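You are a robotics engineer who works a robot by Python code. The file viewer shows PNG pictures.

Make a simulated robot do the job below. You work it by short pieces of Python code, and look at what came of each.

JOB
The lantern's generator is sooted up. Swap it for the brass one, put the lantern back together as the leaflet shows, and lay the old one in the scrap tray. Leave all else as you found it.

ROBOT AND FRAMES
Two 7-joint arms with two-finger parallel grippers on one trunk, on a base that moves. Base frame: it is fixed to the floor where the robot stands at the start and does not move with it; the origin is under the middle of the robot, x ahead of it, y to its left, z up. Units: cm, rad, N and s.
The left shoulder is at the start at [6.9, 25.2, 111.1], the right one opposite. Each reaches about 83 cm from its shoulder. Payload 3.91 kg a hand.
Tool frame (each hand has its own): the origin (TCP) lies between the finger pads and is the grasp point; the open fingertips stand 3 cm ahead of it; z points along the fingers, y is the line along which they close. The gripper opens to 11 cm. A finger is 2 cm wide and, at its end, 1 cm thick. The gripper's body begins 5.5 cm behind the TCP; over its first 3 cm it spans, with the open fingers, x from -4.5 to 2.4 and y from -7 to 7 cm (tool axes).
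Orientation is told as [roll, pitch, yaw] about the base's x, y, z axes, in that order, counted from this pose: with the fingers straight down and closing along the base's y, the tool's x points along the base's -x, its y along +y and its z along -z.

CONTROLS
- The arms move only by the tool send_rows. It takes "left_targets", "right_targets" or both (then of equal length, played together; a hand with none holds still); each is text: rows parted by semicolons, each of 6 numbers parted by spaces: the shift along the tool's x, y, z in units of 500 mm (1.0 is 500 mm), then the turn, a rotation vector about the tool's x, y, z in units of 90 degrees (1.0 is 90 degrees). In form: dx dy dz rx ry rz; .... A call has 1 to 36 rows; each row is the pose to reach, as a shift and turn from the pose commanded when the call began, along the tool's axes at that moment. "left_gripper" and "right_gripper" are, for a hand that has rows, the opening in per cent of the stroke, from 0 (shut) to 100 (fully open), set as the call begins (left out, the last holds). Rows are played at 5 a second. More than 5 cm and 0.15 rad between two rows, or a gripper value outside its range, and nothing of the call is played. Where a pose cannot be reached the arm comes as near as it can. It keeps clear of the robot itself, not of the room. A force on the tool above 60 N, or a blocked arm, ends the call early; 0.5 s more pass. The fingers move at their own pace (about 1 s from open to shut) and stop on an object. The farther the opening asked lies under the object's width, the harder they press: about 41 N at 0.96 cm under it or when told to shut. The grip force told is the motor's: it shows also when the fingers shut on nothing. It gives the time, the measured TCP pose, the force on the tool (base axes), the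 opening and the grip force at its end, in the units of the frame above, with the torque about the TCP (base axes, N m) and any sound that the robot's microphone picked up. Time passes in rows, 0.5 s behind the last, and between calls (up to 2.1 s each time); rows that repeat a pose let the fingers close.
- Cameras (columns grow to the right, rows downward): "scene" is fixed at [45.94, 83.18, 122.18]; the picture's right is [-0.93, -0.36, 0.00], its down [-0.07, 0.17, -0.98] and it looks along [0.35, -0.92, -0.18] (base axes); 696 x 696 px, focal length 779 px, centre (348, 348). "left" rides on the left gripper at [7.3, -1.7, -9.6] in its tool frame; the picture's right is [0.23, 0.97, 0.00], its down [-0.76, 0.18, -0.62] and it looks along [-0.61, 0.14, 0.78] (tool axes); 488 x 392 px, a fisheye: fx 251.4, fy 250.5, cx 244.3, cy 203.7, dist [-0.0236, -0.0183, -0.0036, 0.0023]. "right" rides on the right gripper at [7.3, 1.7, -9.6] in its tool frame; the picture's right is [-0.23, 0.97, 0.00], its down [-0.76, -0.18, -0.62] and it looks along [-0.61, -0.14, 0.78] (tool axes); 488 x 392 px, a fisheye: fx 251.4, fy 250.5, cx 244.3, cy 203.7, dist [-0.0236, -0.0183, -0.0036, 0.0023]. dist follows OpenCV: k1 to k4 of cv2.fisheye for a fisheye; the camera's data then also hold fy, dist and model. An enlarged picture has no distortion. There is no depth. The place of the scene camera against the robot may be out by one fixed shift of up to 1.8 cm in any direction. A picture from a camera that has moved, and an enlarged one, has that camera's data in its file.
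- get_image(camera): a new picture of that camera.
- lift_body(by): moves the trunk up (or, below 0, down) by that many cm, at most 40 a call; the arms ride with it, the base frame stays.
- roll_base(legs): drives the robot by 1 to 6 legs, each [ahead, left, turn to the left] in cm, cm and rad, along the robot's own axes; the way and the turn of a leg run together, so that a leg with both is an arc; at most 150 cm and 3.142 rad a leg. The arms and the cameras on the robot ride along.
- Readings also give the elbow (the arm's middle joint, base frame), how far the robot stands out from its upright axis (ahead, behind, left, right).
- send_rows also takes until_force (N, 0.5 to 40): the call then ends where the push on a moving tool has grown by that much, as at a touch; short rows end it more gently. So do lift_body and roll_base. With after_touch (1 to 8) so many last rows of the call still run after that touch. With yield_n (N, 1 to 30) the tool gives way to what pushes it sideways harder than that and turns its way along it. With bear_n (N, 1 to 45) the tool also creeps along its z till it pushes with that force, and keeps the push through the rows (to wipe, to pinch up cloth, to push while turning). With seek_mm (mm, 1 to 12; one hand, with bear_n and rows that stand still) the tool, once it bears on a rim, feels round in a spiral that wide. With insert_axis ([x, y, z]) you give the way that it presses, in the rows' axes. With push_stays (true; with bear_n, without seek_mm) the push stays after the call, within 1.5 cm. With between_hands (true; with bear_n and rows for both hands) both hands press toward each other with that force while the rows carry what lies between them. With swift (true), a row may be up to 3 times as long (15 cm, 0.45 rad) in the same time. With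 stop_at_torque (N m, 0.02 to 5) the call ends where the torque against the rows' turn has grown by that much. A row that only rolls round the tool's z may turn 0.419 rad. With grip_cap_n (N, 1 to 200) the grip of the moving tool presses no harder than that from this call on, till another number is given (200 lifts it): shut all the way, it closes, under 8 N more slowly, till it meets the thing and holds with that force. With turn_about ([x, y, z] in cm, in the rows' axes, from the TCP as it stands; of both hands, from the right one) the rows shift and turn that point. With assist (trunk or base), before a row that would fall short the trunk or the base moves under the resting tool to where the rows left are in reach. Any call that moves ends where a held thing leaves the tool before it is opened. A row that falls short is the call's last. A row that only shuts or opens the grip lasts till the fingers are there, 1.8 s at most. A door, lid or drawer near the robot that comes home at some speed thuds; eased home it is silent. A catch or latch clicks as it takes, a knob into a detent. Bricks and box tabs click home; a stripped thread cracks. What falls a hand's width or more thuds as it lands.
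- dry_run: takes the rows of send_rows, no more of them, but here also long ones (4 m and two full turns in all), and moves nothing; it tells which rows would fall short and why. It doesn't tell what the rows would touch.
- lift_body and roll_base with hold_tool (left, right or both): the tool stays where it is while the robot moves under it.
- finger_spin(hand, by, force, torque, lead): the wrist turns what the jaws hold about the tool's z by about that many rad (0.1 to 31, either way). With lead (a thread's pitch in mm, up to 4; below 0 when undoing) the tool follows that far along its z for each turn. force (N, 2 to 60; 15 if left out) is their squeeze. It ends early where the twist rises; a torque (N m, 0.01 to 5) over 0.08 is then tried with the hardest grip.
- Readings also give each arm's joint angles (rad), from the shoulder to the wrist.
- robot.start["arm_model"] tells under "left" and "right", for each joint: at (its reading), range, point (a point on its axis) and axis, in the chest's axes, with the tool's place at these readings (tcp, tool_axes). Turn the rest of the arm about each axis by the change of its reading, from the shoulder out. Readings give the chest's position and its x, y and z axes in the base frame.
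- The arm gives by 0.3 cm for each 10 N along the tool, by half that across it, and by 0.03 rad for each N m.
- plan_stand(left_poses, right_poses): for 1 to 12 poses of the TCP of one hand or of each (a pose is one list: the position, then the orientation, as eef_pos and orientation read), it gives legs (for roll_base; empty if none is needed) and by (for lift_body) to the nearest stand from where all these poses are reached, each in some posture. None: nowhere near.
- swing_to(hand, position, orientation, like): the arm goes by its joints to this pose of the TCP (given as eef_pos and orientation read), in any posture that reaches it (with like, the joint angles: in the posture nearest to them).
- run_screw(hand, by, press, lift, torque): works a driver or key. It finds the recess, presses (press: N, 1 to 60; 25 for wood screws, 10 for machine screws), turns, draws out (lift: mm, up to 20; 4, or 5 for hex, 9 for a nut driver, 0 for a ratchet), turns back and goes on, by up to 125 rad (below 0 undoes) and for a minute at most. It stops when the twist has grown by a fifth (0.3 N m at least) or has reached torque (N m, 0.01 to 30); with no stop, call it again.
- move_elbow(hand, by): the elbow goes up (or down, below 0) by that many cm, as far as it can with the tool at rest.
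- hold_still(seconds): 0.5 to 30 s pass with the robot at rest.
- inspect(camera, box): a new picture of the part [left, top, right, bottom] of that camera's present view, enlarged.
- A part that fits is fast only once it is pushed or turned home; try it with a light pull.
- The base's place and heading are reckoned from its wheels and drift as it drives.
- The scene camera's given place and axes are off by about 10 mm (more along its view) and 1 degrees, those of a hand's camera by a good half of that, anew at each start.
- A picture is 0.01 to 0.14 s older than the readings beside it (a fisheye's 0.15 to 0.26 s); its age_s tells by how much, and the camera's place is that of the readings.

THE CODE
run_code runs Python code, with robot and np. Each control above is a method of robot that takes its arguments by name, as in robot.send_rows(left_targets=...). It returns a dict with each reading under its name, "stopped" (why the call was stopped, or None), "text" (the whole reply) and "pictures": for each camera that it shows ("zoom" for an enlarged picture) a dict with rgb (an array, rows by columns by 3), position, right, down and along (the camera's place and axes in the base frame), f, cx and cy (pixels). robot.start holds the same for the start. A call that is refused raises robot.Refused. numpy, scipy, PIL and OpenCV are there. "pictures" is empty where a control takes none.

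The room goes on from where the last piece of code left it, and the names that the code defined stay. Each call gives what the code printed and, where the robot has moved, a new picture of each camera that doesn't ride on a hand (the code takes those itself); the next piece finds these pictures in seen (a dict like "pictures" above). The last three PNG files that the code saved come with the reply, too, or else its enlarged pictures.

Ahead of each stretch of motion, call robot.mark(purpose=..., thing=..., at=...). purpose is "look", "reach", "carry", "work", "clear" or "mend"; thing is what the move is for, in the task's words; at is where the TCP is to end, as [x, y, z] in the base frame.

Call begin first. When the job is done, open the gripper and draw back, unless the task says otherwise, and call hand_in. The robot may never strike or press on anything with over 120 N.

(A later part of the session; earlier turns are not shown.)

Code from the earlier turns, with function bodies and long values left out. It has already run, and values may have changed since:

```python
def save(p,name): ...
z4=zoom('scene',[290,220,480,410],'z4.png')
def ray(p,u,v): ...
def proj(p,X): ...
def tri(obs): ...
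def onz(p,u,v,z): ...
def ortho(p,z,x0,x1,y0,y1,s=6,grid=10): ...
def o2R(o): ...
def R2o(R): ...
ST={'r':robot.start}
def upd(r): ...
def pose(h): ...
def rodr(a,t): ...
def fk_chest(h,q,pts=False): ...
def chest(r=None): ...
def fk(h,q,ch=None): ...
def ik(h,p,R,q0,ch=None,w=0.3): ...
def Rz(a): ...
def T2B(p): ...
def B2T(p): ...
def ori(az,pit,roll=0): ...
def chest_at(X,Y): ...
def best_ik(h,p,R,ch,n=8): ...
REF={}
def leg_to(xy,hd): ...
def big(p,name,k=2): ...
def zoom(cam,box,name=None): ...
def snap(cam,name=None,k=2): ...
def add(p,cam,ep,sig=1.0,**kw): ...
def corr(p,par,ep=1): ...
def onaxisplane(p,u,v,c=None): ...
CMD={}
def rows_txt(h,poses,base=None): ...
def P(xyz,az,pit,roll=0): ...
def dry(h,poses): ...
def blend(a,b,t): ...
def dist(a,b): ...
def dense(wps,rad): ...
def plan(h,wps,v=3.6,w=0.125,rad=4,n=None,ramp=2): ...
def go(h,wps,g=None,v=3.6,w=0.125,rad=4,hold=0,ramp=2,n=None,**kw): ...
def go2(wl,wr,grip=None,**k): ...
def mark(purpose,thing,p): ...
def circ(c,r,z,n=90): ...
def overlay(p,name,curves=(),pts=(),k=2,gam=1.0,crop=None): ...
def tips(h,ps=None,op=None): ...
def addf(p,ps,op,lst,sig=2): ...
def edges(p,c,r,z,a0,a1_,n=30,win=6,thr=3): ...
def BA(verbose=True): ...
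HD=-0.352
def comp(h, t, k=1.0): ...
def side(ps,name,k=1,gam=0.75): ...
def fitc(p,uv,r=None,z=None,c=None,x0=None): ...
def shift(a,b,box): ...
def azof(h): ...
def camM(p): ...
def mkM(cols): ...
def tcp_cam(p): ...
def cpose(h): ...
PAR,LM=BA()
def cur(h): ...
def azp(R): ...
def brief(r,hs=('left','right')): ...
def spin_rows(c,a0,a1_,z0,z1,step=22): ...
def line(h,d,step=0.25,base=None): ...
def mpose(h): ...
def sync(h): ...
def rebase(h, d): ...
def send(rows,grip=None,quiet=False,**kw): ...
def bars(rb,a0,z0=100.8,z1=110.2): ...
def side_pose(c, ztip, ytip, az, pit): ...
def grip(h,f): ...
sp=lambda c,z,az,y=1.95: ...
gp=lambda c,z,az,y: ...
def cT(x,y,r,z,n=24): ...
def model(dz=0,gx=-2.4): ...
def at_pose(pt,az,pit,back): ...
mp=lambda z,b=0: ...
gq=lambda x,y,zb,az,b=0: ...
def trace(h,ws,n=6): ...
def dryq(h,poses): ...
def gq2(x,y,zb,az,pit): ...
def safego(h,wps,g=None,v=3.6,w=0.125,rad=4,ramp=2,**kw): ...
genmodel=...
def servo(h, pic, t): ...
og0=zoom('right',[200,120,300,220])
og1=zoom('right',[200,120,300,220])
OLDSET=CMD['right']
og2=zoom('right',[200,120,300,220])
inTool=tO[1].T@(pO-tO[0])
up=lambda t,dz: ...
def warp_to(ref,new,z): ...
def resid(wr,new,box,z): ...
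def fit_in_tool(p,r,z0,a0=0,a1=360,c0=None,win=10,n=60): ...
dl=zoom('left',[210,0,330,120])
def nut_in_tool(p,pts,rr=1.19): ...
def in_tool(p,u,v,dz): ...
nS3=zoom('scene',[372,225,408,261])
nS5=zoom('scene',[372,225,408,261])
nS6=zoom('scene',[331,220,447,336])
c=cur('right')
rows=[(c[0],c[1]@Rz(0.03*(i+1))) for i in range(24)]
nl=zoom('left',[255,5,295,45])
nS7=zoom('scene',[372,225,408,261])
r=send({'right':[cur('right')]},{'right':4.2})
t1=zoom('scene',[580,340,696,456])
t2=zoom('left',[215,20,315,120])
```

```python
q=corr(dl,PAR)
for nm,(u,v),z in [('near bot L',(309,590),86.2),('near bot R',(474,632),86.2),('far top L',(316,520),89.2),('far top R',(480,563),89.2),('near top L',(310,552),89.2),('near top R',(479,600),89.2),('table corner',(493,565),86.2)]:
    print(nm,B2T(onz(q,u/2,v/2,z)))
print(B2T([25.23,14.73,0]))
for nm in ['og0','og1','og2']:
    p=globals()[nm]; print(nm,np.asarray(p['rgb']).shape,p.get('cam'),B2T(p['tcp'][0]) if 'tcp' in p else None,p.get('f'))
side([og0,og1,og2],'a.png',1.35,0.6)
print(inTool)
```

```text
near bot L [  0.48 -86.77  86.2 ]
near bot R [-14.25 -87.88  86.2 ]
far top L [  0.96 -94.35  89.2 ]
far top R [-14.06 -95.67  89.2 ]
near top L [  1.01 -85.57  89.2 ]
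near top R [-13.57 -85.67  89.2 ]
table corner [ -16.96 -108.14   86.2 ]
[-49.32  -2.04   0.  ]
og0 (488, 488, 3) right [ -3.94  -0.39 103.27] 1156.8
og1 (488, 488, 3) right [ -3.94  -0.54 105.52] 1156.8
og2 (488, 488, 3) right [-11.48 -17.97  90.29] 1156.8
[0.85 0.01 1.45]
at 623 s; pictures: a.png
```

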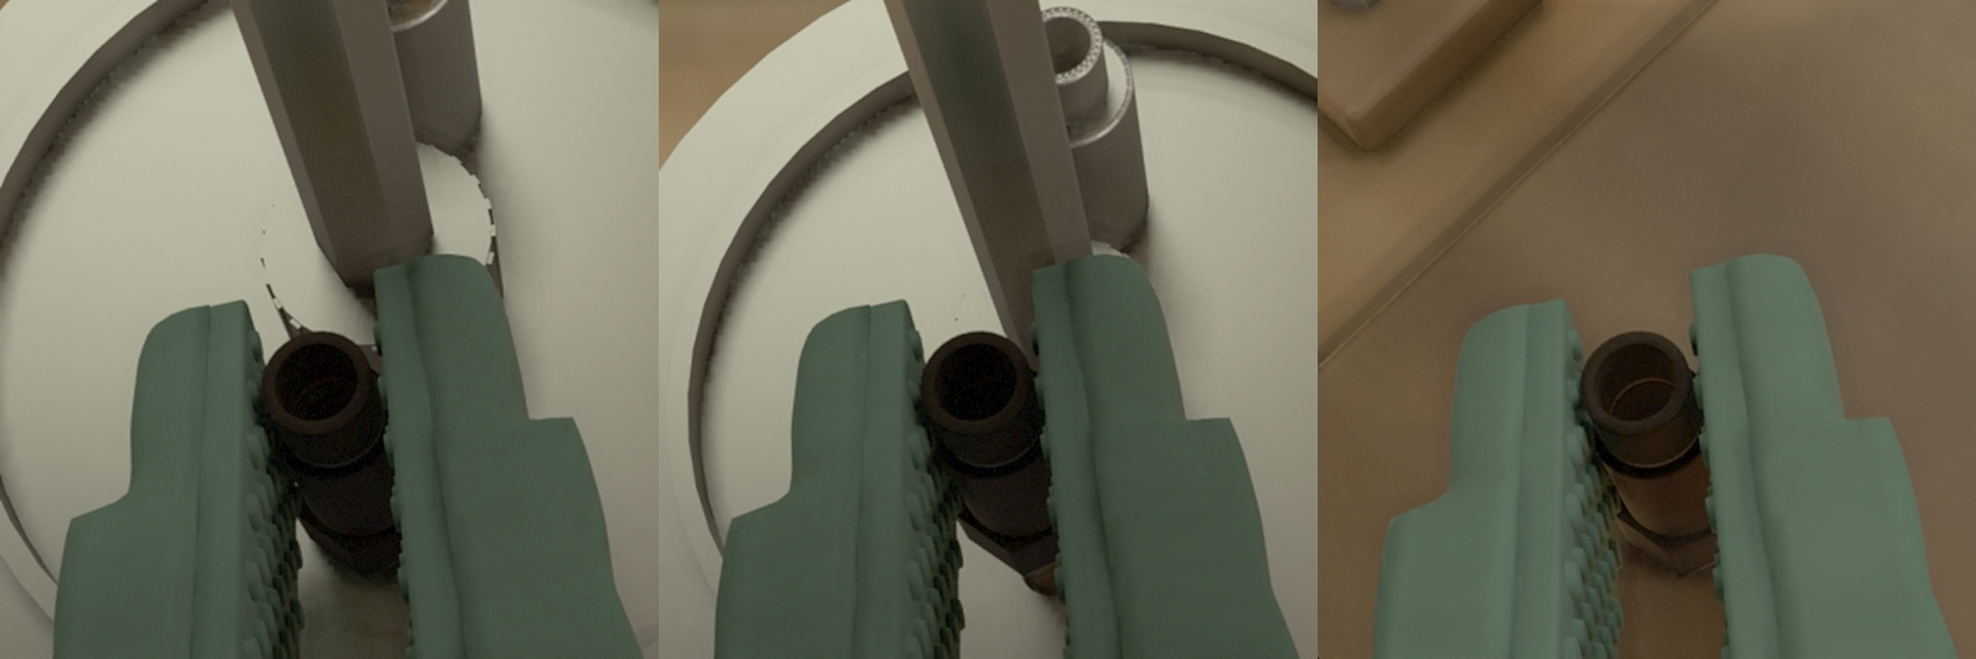

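```python
print([ (j['range']) for j in robot.start['arm_model']['right']['joints']] if 'joints' in robot.start['arm_model']['right'] else robot.start['arm_model']['right'])
gtop=OLDSET[0]+OLDSET[1]@inTool; print('old top',B2T(gtop))
```

```text
{'at': [2.27347, 0.48974, -0.8601, 2.28132, -0.85608, 2.00992, -1.11841], 'range': [[-1.15192, 2.96706], [-0.40143, 2.56563], [-2.56563, 2.56563], [0.03491, 2.51327], [-2.86234, 2.86234], [-2.00713, 2.00713], [-3.00197, 3.00197]], 'point': [[2.0, -18.2, 0.0], [2.0, -25.2, 0.0], [8.72, -29.9, 5.69], [23.96, -38.85, 21.17], [19.77, -30.61, 25.66], [8.23, -13.61, 29.42], [10.89, -13.61, 24.61]], 'axis': [[0.0, -1.0, 0.0], [0.6463, 0.0, -0.7631], [0.6734, -0.4704, 0.5703], [-0.724, -0.5756, 0.38], [-0.5525, 0.8138, 0.18], [-0.7864, -0.4374, -0.4361], [0.4848, 0.0003, -0.8746]], 'slides': [False, False, False, False, False, False, False], 'tcp': [17.44, -13.6, 12.8], 'tool_axes': [[-0.8746, -0.0003, -0.4848], [-0.0004, 1.0, 0.0001], [0.4848, 0.0003, -0.8746]]}
old top [-10.54 -16.57  90.31]
at 623 s; pictures: none, as the robot has not moved
```

```python
qR=np.array(ST['r']['right_joint angles']); qL=np.array(ST['r']['left_joint angles'])
def track(h,poses,q0):
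    q=q0.copy(); mm=9; emax=0
    for p,R in poses:
        q,e,m=ik(h,p,R,q); mm=min(mm,m); emax=max(emax,e)
    return np.round(q,2),round(emax,2),round(mm,2)
def ggrip(az,pit,back=2.55):
    # generator axis point 1.6 under its top lies 'back' ahead of the TCP
    R=ori(az,pit); return (T2B([-10.54,-16.57,90.31-1.3])-back*R[:,2],R)
for az in [55,70,85,100]:
    g=ggrip(az,35); pre=(g[0]-3.5*g[1][:,2],g[1])
    rows=plan('right',[P([0,0,125],-12,90),P([-8,-20,118],(az-12)/2,70),(pre[0]+[0,0,5],pre[1]),pre,g],rad=4)
    res=track('right',rows,qR); print(az,len(rows),res,dryq('right',rows))
    for d in [25,35]:
        for az2 in [90,120]:
            t=P([-6.7,-92+d,89.6],az2,123)
            rr=dense([g,up(g,10),up(t,10),t],4)[::4]+[t]
            print('   ',d,az2,track('right',rr,res[0]))
for x,y,az,pit in [(-21,22,-90,12),(-21,22,-80,12),(-21,25,-75,20),(-21,22,-75,30)]:
    rows=plan('left',[P([x,y,111],az,pit)]); print(x,y,az,pit,track('left',rows,qL),dryq('left',rows))
```

```text
55 19 (array([ 0.15,  0.74, -0.43,  2.12, -2.16,  0.79, -0.4 ]), np.float64(0.01), np.float64(0.1)) every row is in reach
    25 90 (array([ 1.32,  1.2 , -1.61,  1.31, -2.21,  1.26, -1.21]), np.float64(0.0), np.float64(0.21))
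    25 120 (array([ 1.1 ,  1.35, -1.39,  1.48, -2.32,  0.99, -1.61]), np.float64(0.0), np.float64(0.21))
    35 90 (array([ 1.4 ,  1.14, -1.71,  1.56, -2.23,  1.43, -0.95]), np.float64(0.0), np.float64(0.21))
    35 120 (array([ 1.17,  1.29, -1.49,  1.73, -2.43,  1.2 , -1.36]), np.float64(0.0), np.float64(0.21))
70 19 (array([ 0.69,  1.04, -1.07,  1.99, -1.6 ,  0.5 , -0.72]), np.float64(0.0), np.float64(0.2)) every row is in reach
    25 90 (array([ 1.32,  1.2 , -1.61,  1.31, -2.21,  1.26, -1.21]), np.float64(0.0), np.float64(0.35))
    25 120 (array([ 1.1 ,  1.35, -1.39,  1.48, -2.32,  0.99, -1.61]), np.float64(0.0), np.float64(0.35))
    35 90 (array([ 1.4 ,  1.14, -1.71,  1.56, -2.23,  1.43, -0.95]), np.float64(0.0), np.float64(0.35))
    35 120 (array([ 1.17,  1.29, -1.49,  1.73, -2.43,  1.2 , -1.36]), np.float64(0.0), np.float64(0.35))
85 21 (array([ 0.76,  0.97, -1.05,  1.83, -1.27,  0.77, -1.16]), np.float64(0.0), np.float64(0.29)) every row is in reach
    25 90 (array([ 1.32,  1.2 , -1.61,  1.31, -2.21,  1.26, -1.21]), np.float64(0.0), np.float64(0.5))
    25 120 (array([ 1.1 ,  1.35, -1.39,  1.48, -2.32,  0.99, -1.61]), np.float64(0.0), np.float64(0.51))
    35 90 (array([ 1.4 ,  1.14, -1.71,  1.56, -2.23,  1.43, -0.95]), np.float64(0.0), np.float64(0.42))
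    35 120 (array([ 1.17,  1.29, -1.49,  1.73, -2.43,  1.2 , -1.36]), np.float64(0.0), np.float64(0.43))
100 23 (array([ 0.91,  0.9 , -1.15,  1.66, -1.11,  1.01, -1.43]), np.float64(0.0), np.float64(0.37)) every row is in reach
    25 90 (array([ 1.32,  1.2 , -1.61,  1.31, -2.21,  1.26, -1.21]), np.float64(0.0), np.float64(0.51))
    25 120 (array([ 1.1 ,  1.35, -1.39,  1.48, -2.32,  0.99, -1.61]), np.float64(0.0), np.float64(0.54))
    35 90 (array([ 1.4 ,  1.14, -1.71,  1.56, -2.23,  1.43, -0.95]), np.float64(0.0), np.float64(0.42))
    35 120 (array([ 1.17,  1.29, -1.49,  1.73, -2.43,  1.2 , -1.36]), np.float64(0.0), np.float64(0.43))
-21 22 -90 12 (array([ 0.  ,  0.94,  0.2 ,  2.21,  2.26, -1.26,  2.03]), np.float64(0.0), np.float64(0.3)) every row is in reach
-21 22 -80 12 (array([-0.14,  0.89,  0.33,  2.31,  2.15, -1.13,  2.12]), np.float64(0.0), np.float64(0.2)) every row is in reach
-21 25 -75 20 (array([-0.25,  0.96,  0.49,  2.33,  2.1 , -1.14,  2.2 ]), np.float64(0.0), np.float64(0.18)) every row is in reach
-21 22 -75 30 (array([-0.26,  1.21,  0.41,  2.43,  2.  , -0.96,  2.37]), np.float64(0.01), np.float64(0.08)) every row is in reach
at 623 s; pictures: scene
```

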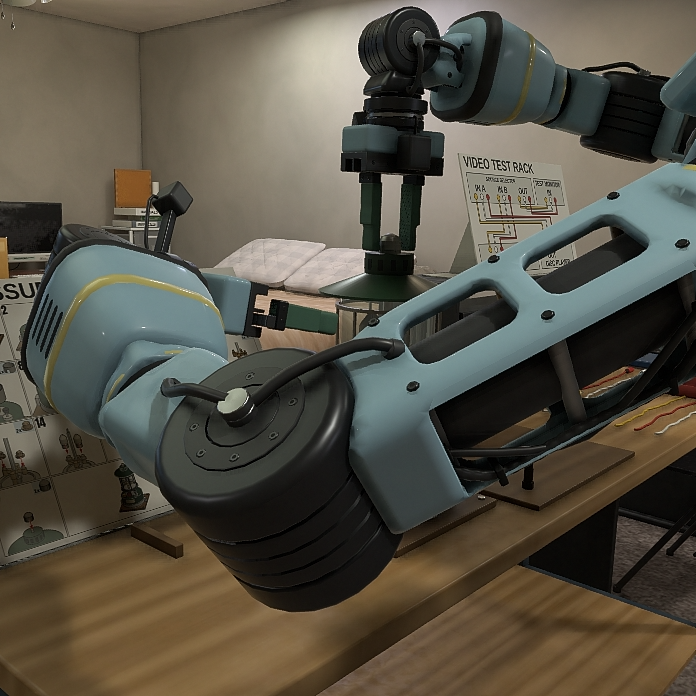

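```python
GG=ggrip(80,35); pre=(GG[0]-2.2*GG[1][:,2],GG[1])
wr=[P([0,0,125.5],-12,90),P([-8,-21,118],34,70),(pre[0]-2.5*GG[1][:,2]+[0,0,3],pre[1]),pre]
wl=[P([-21,22,111],-90,12)]
n=len(plan('right',wr,rad=4)); rr=plan('right',wr,rad=4); rl=plan('left',wl,n=n)
print(n,robot.dry_run(left_targets=rows_txt('left',rl),right_targets=rows_txt('right',rr))['text'][:200])
mark('reach','old (sooted) generator',GG)
r=send({'left':rl,'right':rr},{'right':3.2})
r=upd(robot.hold_still(seconds=0.5))
oa=zoom('right',[195,110,315,230])
overlay(oa,'a.png',genmodel(-10.54,-16.57,86.81),[])
zoom('scene',[290,220,480,410],'b.png')
```

```text
20 every row is in reach
t 627.1 stopped: None
  left T [-21.    21.83 111.02] az 270.6 err [ 0.   -0.17  0.02] [9. 1. 4.] F [ 0.69 -0.71  0.1 ] M [ 0.   -0.01 -0.01] open 10.99 grip 0.0 q [-0.11  1.24  0.12  2.22  2.5  -1.03  1.78]
  right T [-11.34 -20.39  91.55] az 80.1 err [-0.12  0.01 -0.19] [ 2. -2. -1.] F [0.12 0.26 0.2 ] M [ 0.    0.   -0.03] open 3.17 grip 0.1 q [ 1.03  1.11 -1.42  1.91 -1.1   0.53 -1.19]
at 628 s; pictures: scene, a.png, b.png
```

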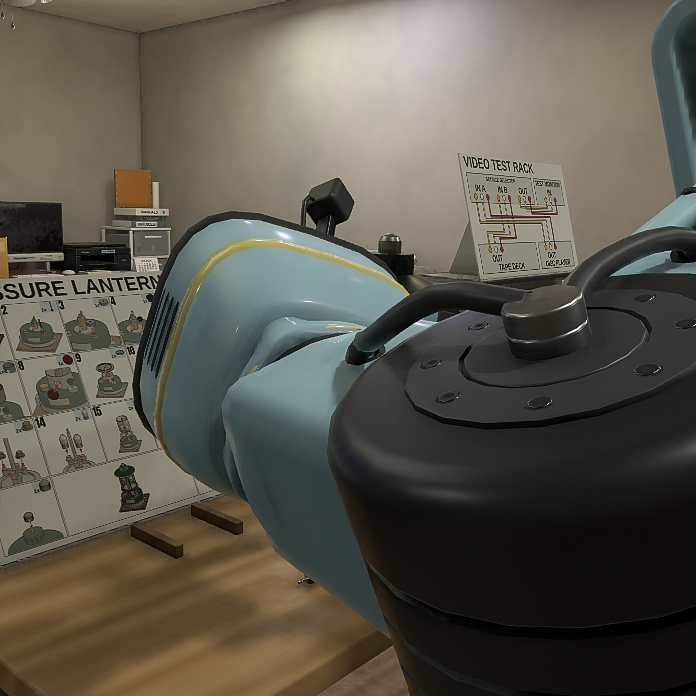

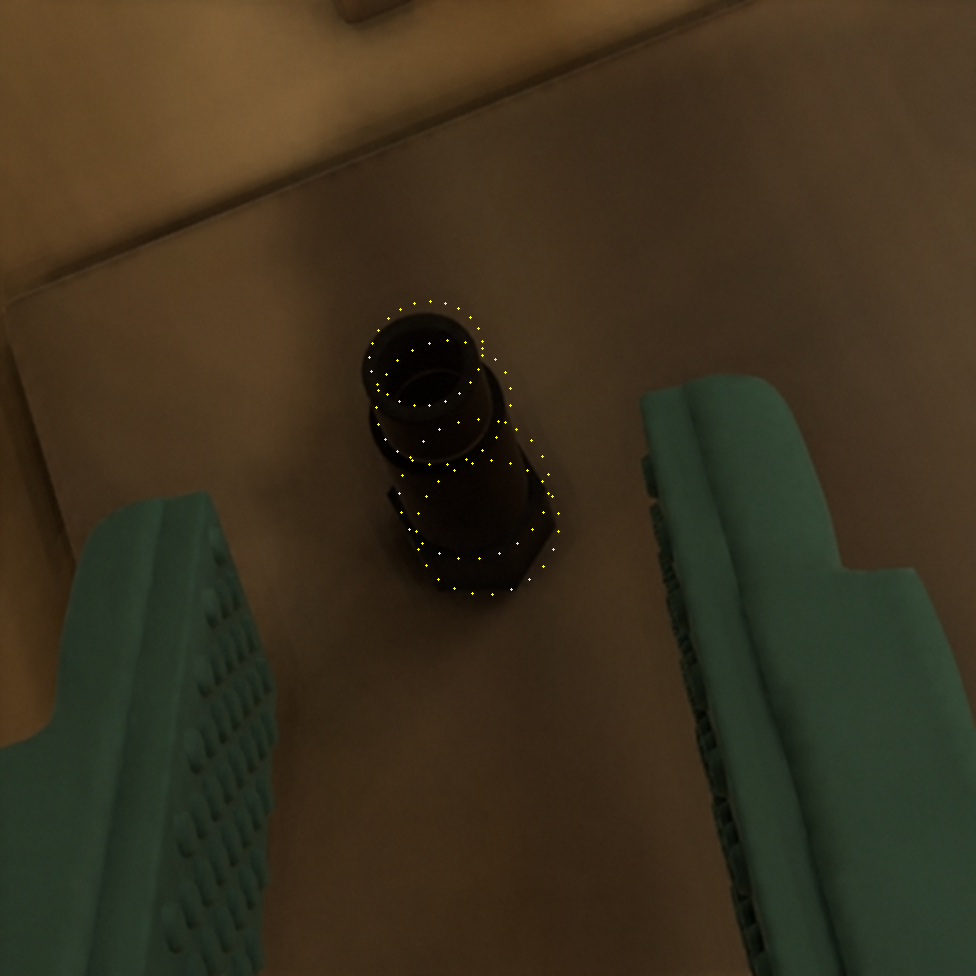

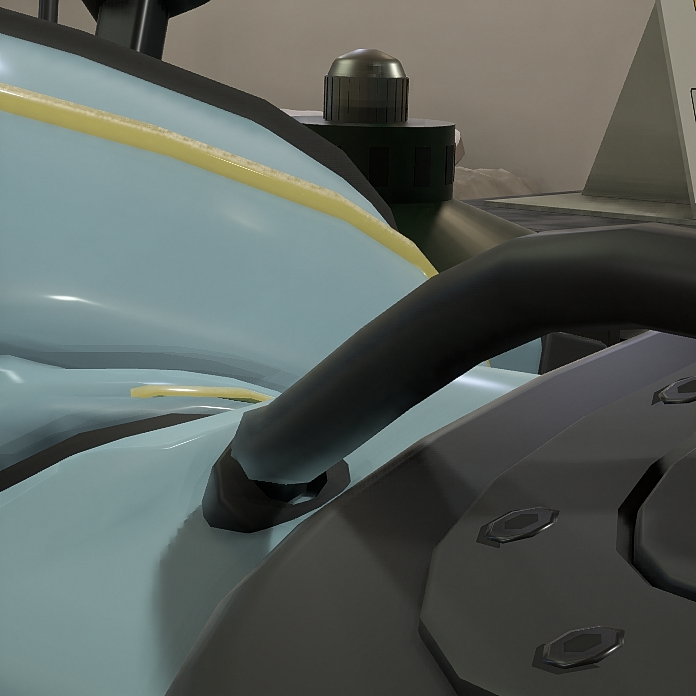

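```python
t=(GG[0]+Rz(HD)@np.array([0.06,-0.05,0.17]),GG[1])
r=go('right',[t],v=1.0,ramp=1,hold=1,until_force=4)
r=grip('right',14)
ob=zoom('right',[195,110,315,230])
assert 0.8<r['right_opening']<1.3
TRAY=[-6.7,-92.0]
mark('carry','old (sooted) generator',P([TRAY[0],TRAY[1],89.8],100,123))
c=cur('right')
r=safego('right',[up(c,7),P([-9,-34,101],88,75),P([-7,-50,103],95,100)],rad=5)
r=upd(robot.hold_still(seconds=0.5))
oc=zoom('right',[195,110,315,230]); od=snap('right'); ol=snap('left')
side([ob,oc],'a.png',2,0.6); side([od,ol],'b.png',2,0.7)
print(r['stands out'],r['left_elbow'],r['right_elbow'])
```

```text
t 628.9 stopped: None
  right T [-10.87 -18.65  90.71] az 80.3 err [-0.03  0.03  0.07] [-0. -5. -1.] F [-0.63 -0.02  0.  ] M [-0.03 -0.02  0.02] open 3.17 grip 0.0 q [ 1.03  1.05 -1.44  1.89 -1.15  0.51 -1.15]
t 630.9 stopped: None
  right T [-10.86 -18.66  90.7 ] az 80.3 err [-0.02  0.02  0.05] [-0. -5. -1.] F [-0.12  0.16  0.19] M [0.   0.02 0.  ] open 1.08 grip 17.2 q [ 1.03  1.05 -1.44  1.89 -1.15  0.51 -1.15]
t 634.1 stopped: None
  right T [ -7.16 -50.01 103.11] az 95.0 err [-0.16 -0.01  0.11] [ 1. -4.  0.] F [ 0.76 -0.04  0.5 ] M [0.01 0.01 0.02] open 1.08 grip 16.8 q [ 1.61  1.29 -1.52  1.77 -1.78  1.57 -1.17]
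[47.8, 28.0, 64.6, 62.9] [45.66, 67.67, 114.62] [18.66, -42.81, 123.91]
at 635 s; pictures: scene, a.png, b.png
```

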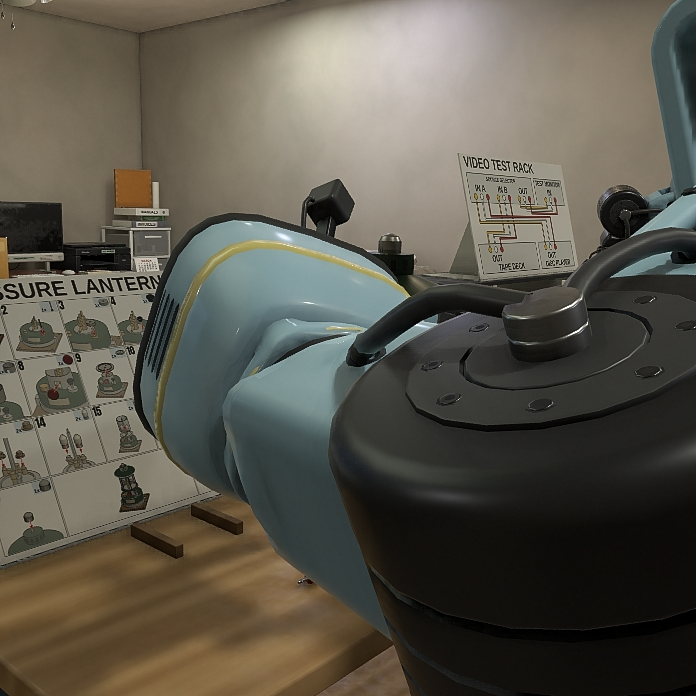

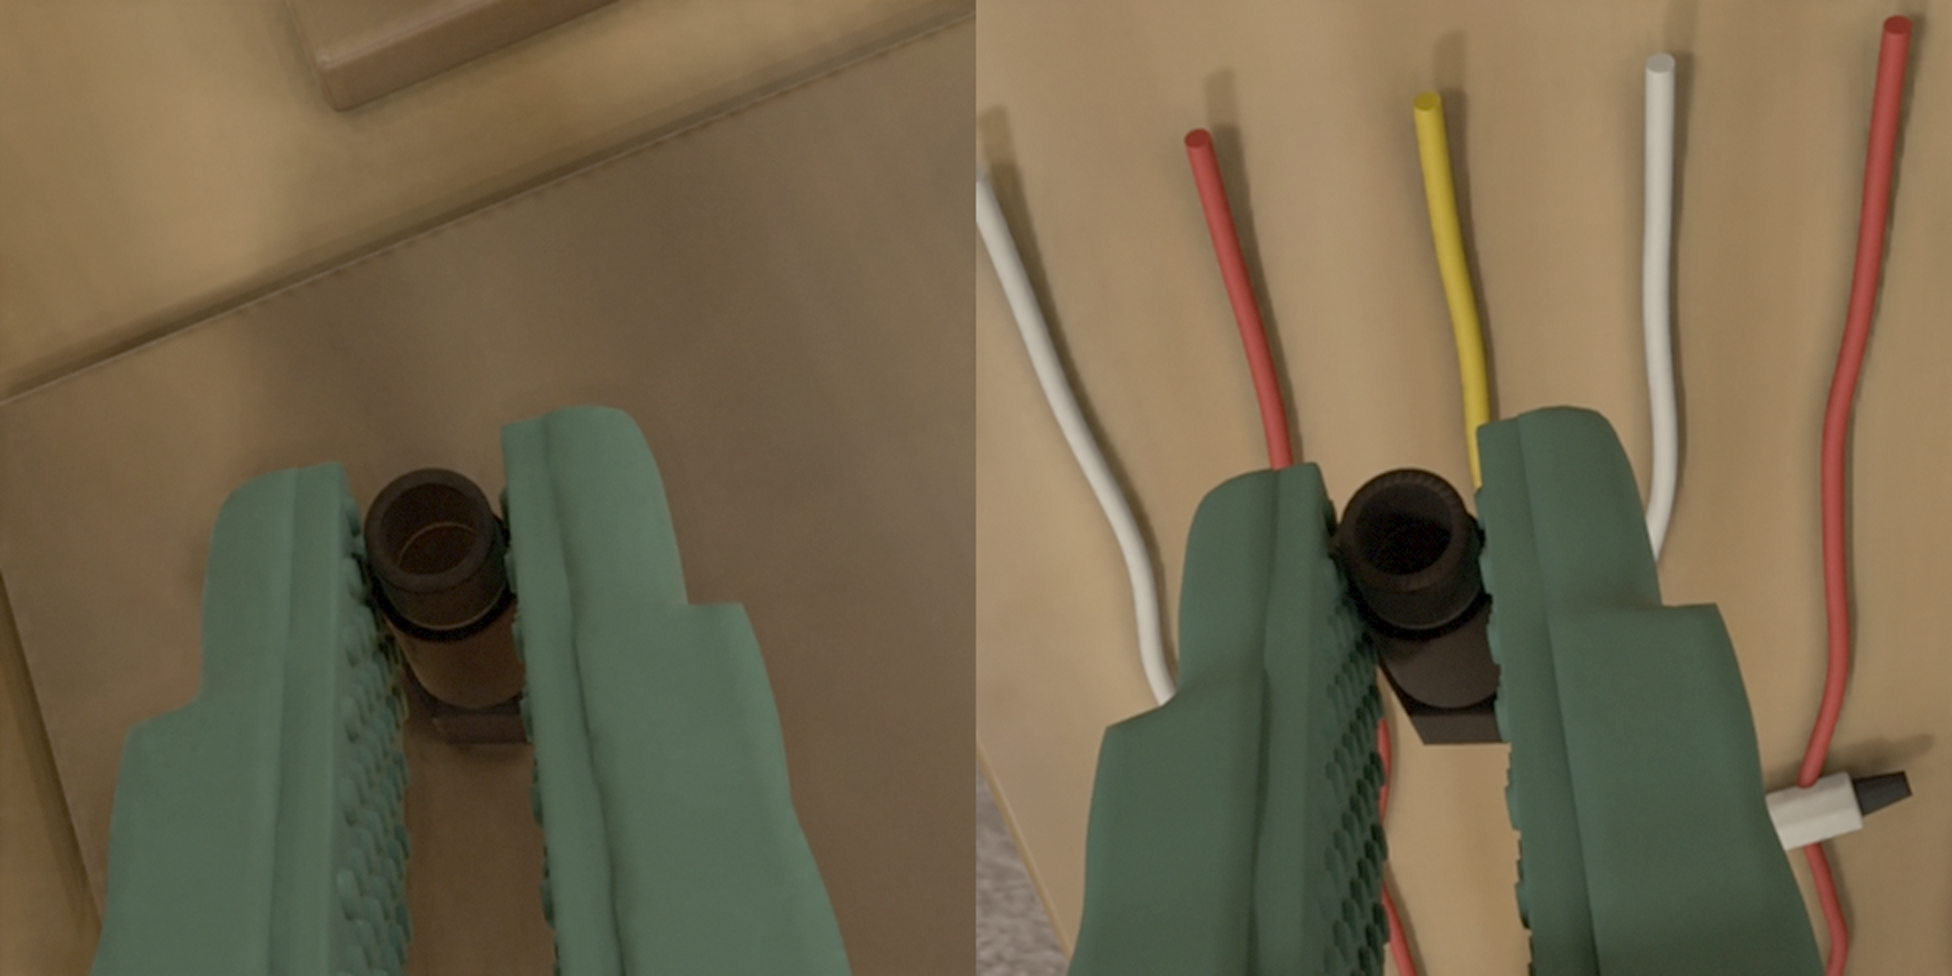

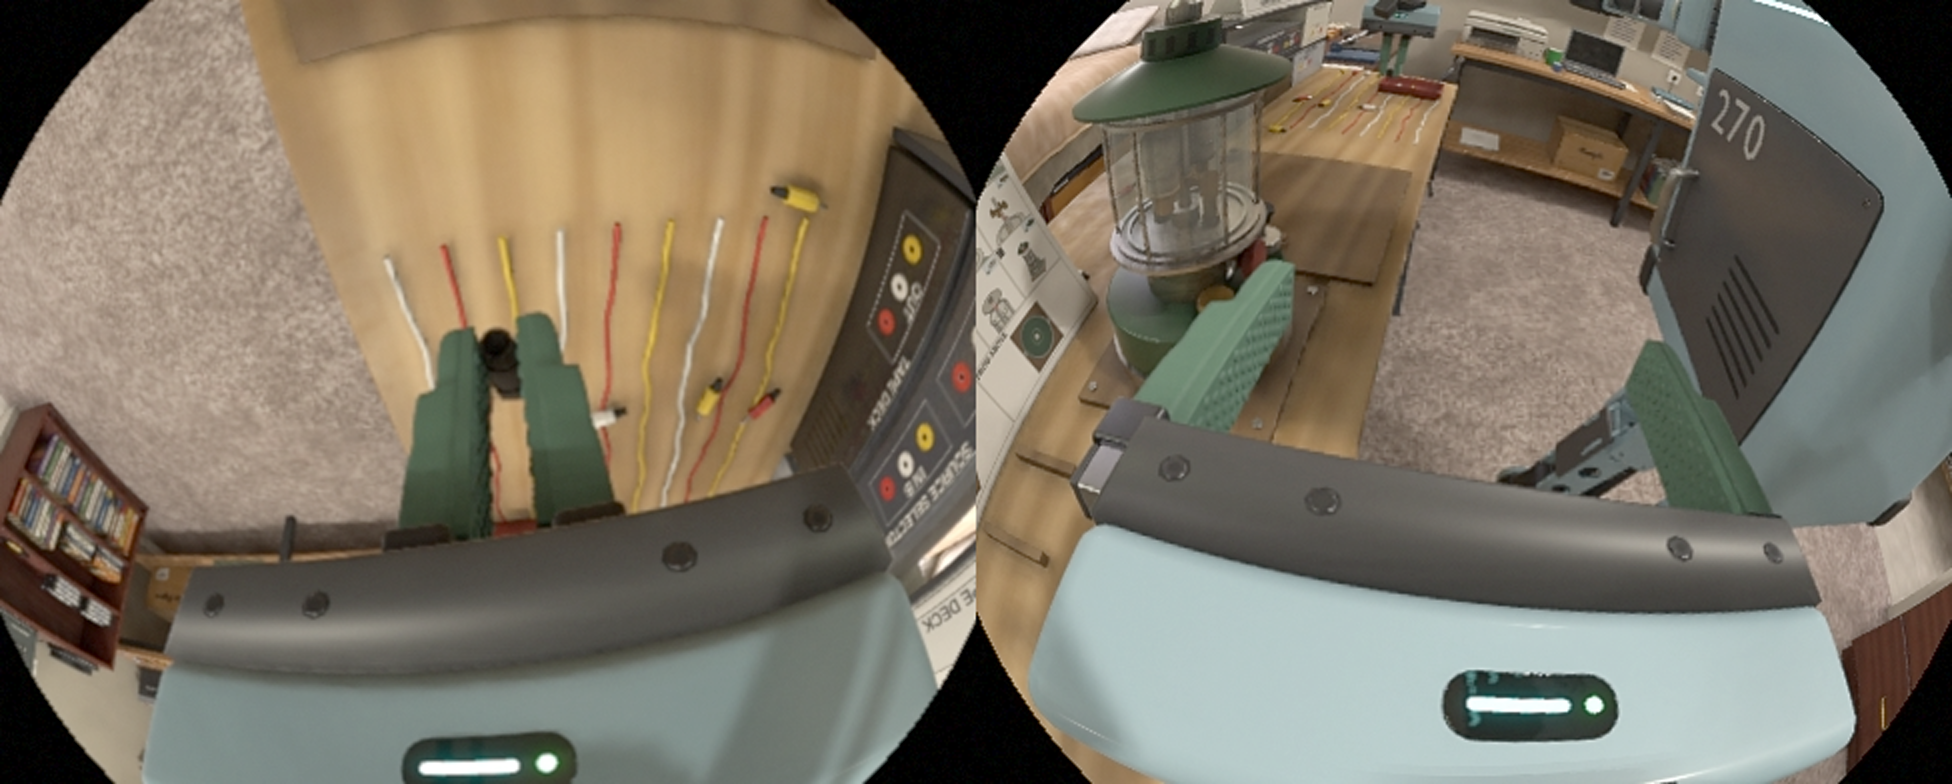

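```python
r=upd(robot.roll_base(legs=[[-0.3,-30,0]])); CMD.pop('left',None); CMD.pop('right',None)
brief(r); print(r['robot x, y, heading'])
r=upd(robot.hold_still(seconds=0.5))
oe=snap('right'); of=zoom('right',[130,80,370,320]); og=zoom('left',[170,10,290,130])
side([of,og],'a.png',2,0.7); side([oe],'b.png',2,0.7)
```

```text
t 637.7 stopped: None
  left T [-21.49  -8.62 111.06] az 270.9  F [ 0.53  0.3  -0.4 ] M [ 0.01 -0.01 -0.02] open 10.99 grip 0.1 q [-0.11  1.24  0.12  2.22  2.5  -1.02  1.78]
  right T [ -7.24 -80.13 103.16] az 95.1  F [-0.08 -0.35  0.1 ] M [0.07 0.01 0.  ] open 1.08 grip 16.4 q [ 1.61  1.29 -1.52  1.77 -1.78  1.57 -1.16]
[14.39, -13.95, -0.346]
at 638 s; pictures: scene, a.png, b.png
```

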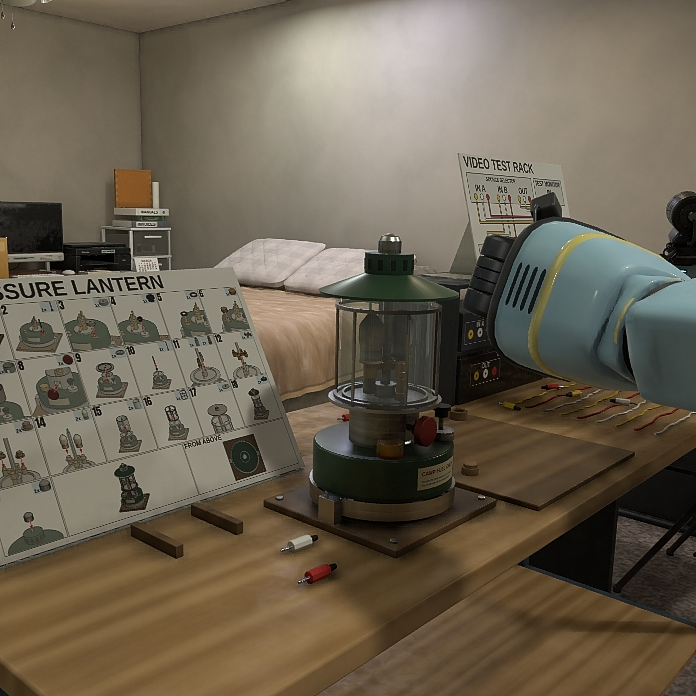

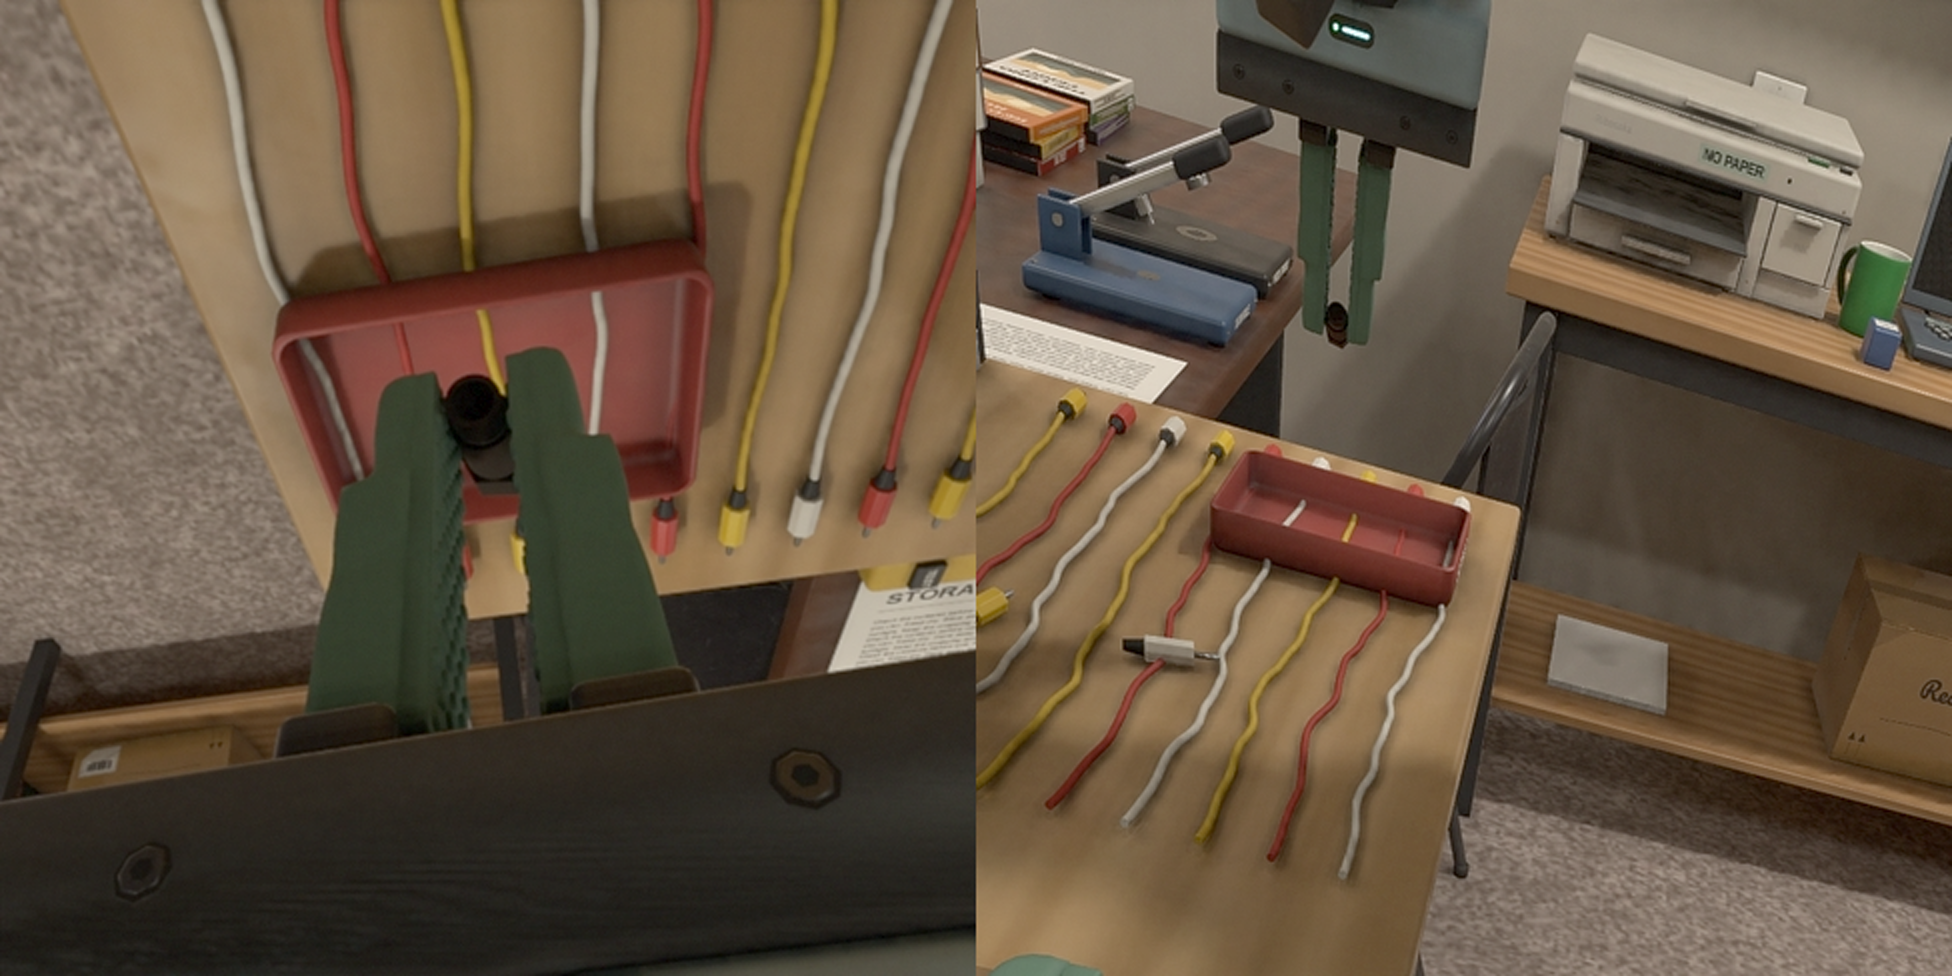

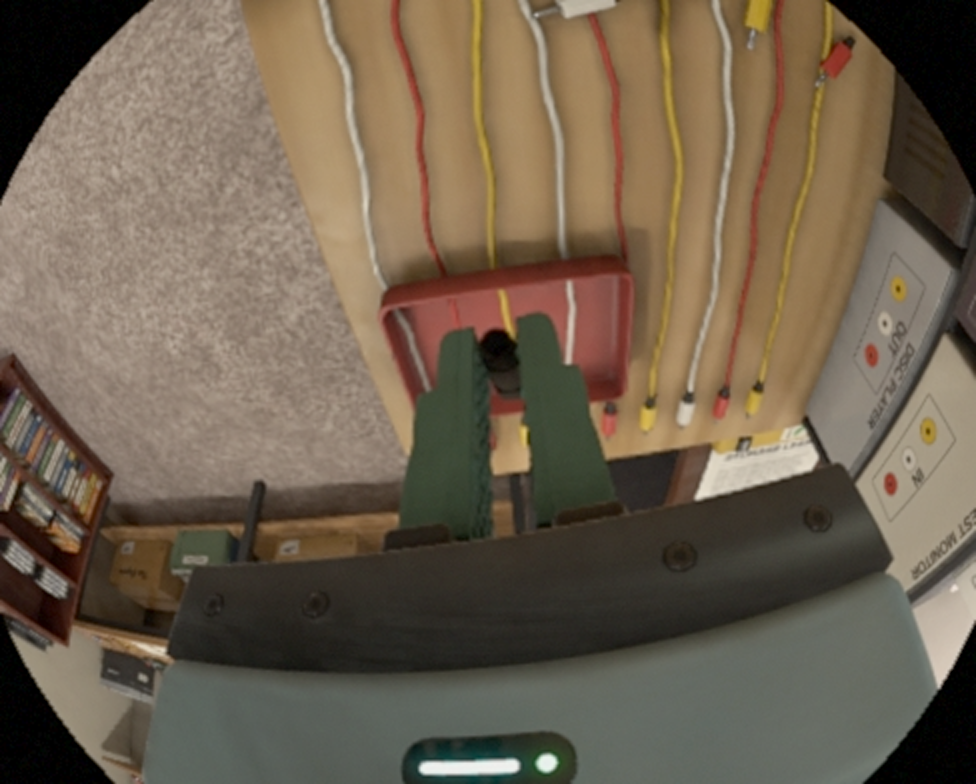

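```python
qa=corr(of,PAR); qb=corr(og,PAR)
def tri2(a,ua,b,ub):
    o1,d1=ray(a,ua[0]/2,ua[1]/2); o2,d2=ray(b,ub[0]/2,ub[1]/2)
    A=np.array([d1,-d2]).T; s=np.linalg.lstsq(A,o2-o1,rcond=None)[0]; p1=o1+s[0]*d1; p2=o2+s[1]*d2
    return B2T((p1+p2)/2),round(np.linalg.norm(p1-p2),2)
print('near, robot side',tri2(qa,(272,338),qb,(481,574)))
print('near, far side',tri2(qa,(716,268),qb,(232,505)))
print('far, far side',tri2(qa,(696,494),qb,(274,450)))
print('yellow cable entry',tri2(qa,(469,268),qb,(360,578)))
print('white cable entry',tri2(qa,(591,248),qb,(291,562)))
for uv in [(272,338),(716,268),(696,494),(345,535)]: print(B2T(onz(qa,uv[0]/2,uv[1]/2,89.4)))
side([zoom('left',[215,60,295,90])],'a.png',2,0.6)
fin=zoom('scene',[240,220,560,560]); 
S0c=robot.start['pictures']['scene']
side([zoom('scene',[290,220,480,410]),z4],'b.png',1.4,0.7)
```

```text
near, robot side (array([-14.34, -86.92,  88.22]), np.float64(0.33))
near, far side (array([  0.52, -86.51,  88.55]), np.float64(0.05))
far, far side (array([  0.57, -97.55,  88.37]), np.float64(0.27))
yellow cable entry (array([ -7.3 , -86.44,  86.47]), np.float64(0.05))
white cable entry (array([ -3.08, -86.5 ,  86.32]), np.float64(0.09))
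[-13.81 -86.02  89.4 ]
[  0.22 -85.92  89.4 ]
[  0.37 -96.35  89.4 ]
[-13.87 -95.97  89.4 ]
at 638 s; pictures: a.png, b.png
```

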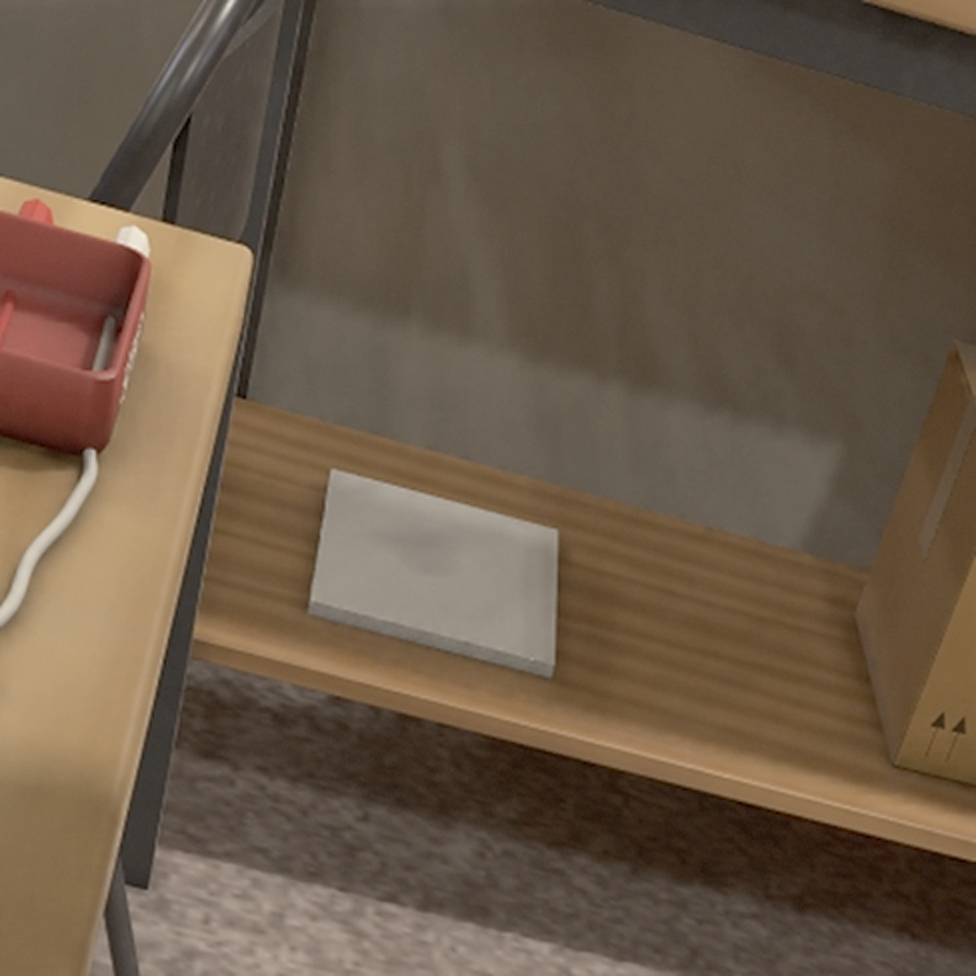

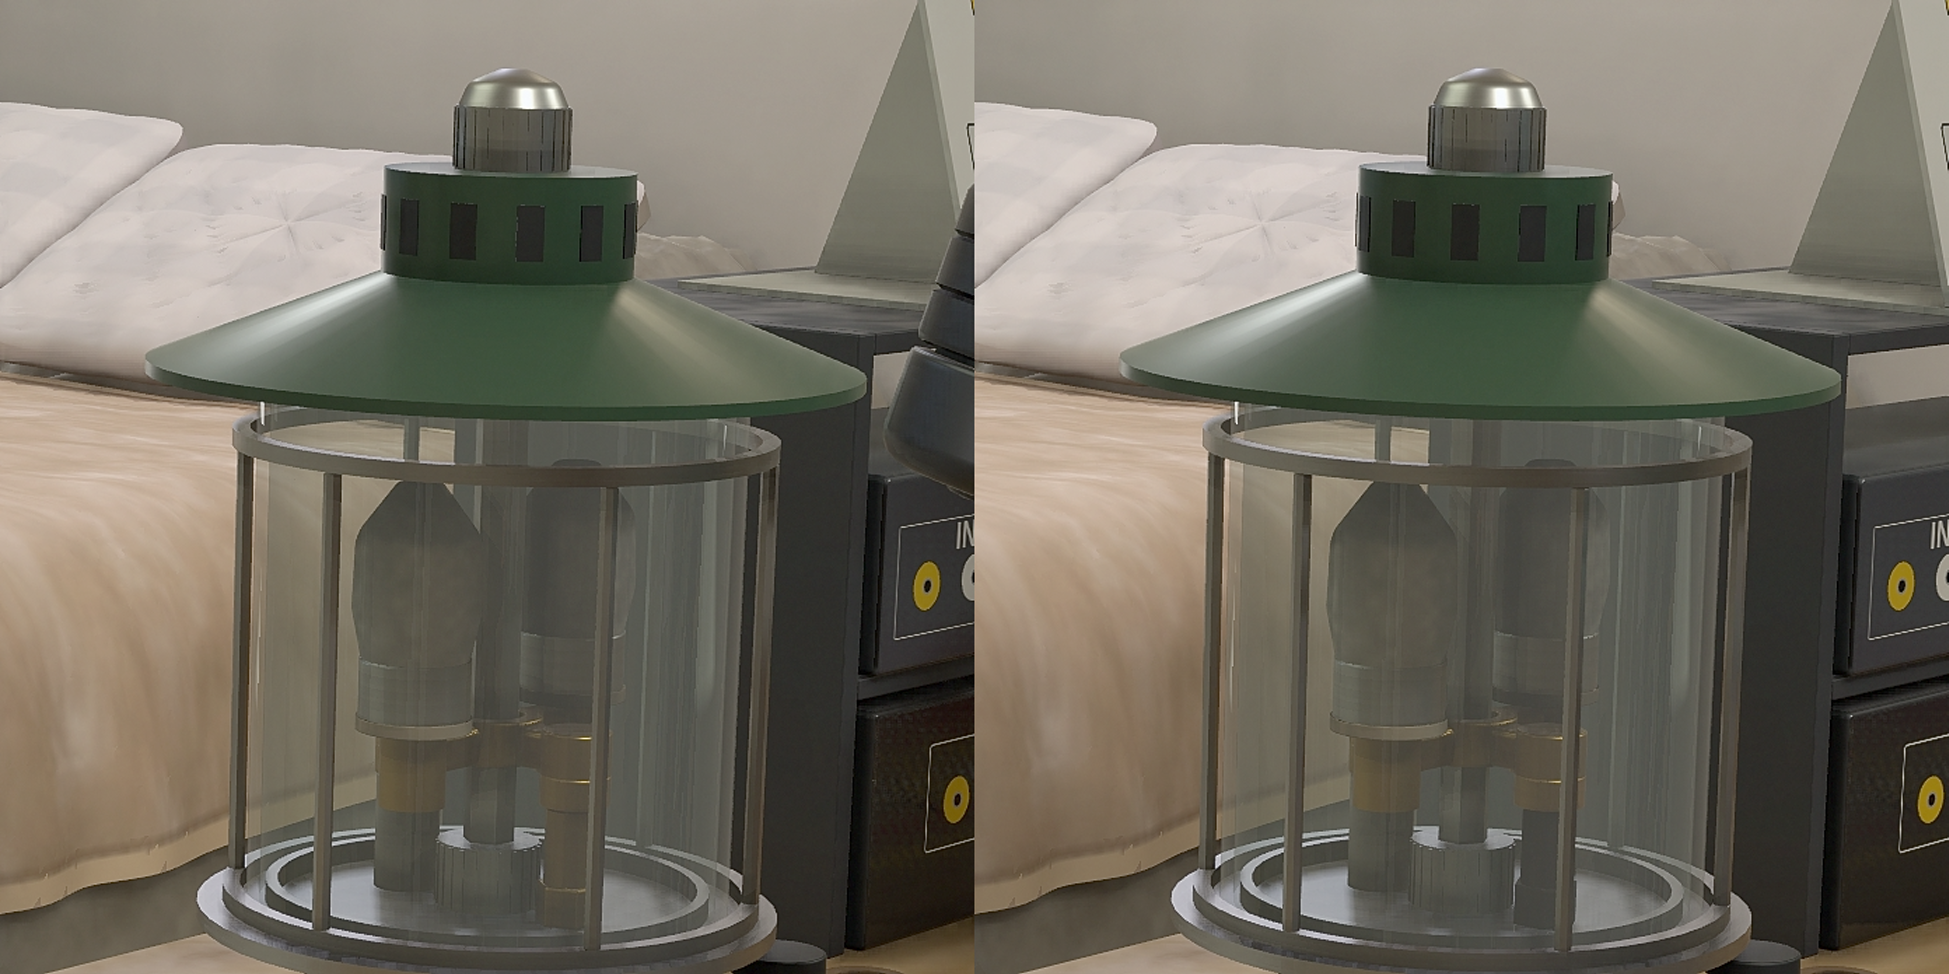

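```python
sync('right')
LAY=P([-5.3,-90.5,89.5],93,123)
mark('carry','old (sooted) generator',LAY)
r=safego('right',[P([-5.5,-89.5,97],93,121),P([-5.3,-90.5,90.8],93,123)],v=3.0,rad=4)
r=upd(robot.hold_still(seconds=0.5))
oh=zoom('right',[130,60,370,300]); oi=zoom('left',[185,30,255,100])
side([oh,oi],'a.png',2,0.7)
```

```text
t 640.3 stopped: None
  right T [ -5.4  -90.54  90.71] az 93.0 err [-0.1  -0.04 -0.09] [ 1.  3. -2.] F [ 0.1  -0.28 -0.2 ] M [ 0.01 -0.01  0.01] open 1.08 grip 16.7 q [ 1.39  1.16 -1.66  1.46 -2.23  1.37 -1.11]
at 641 s; pictures: scene, a.png
```

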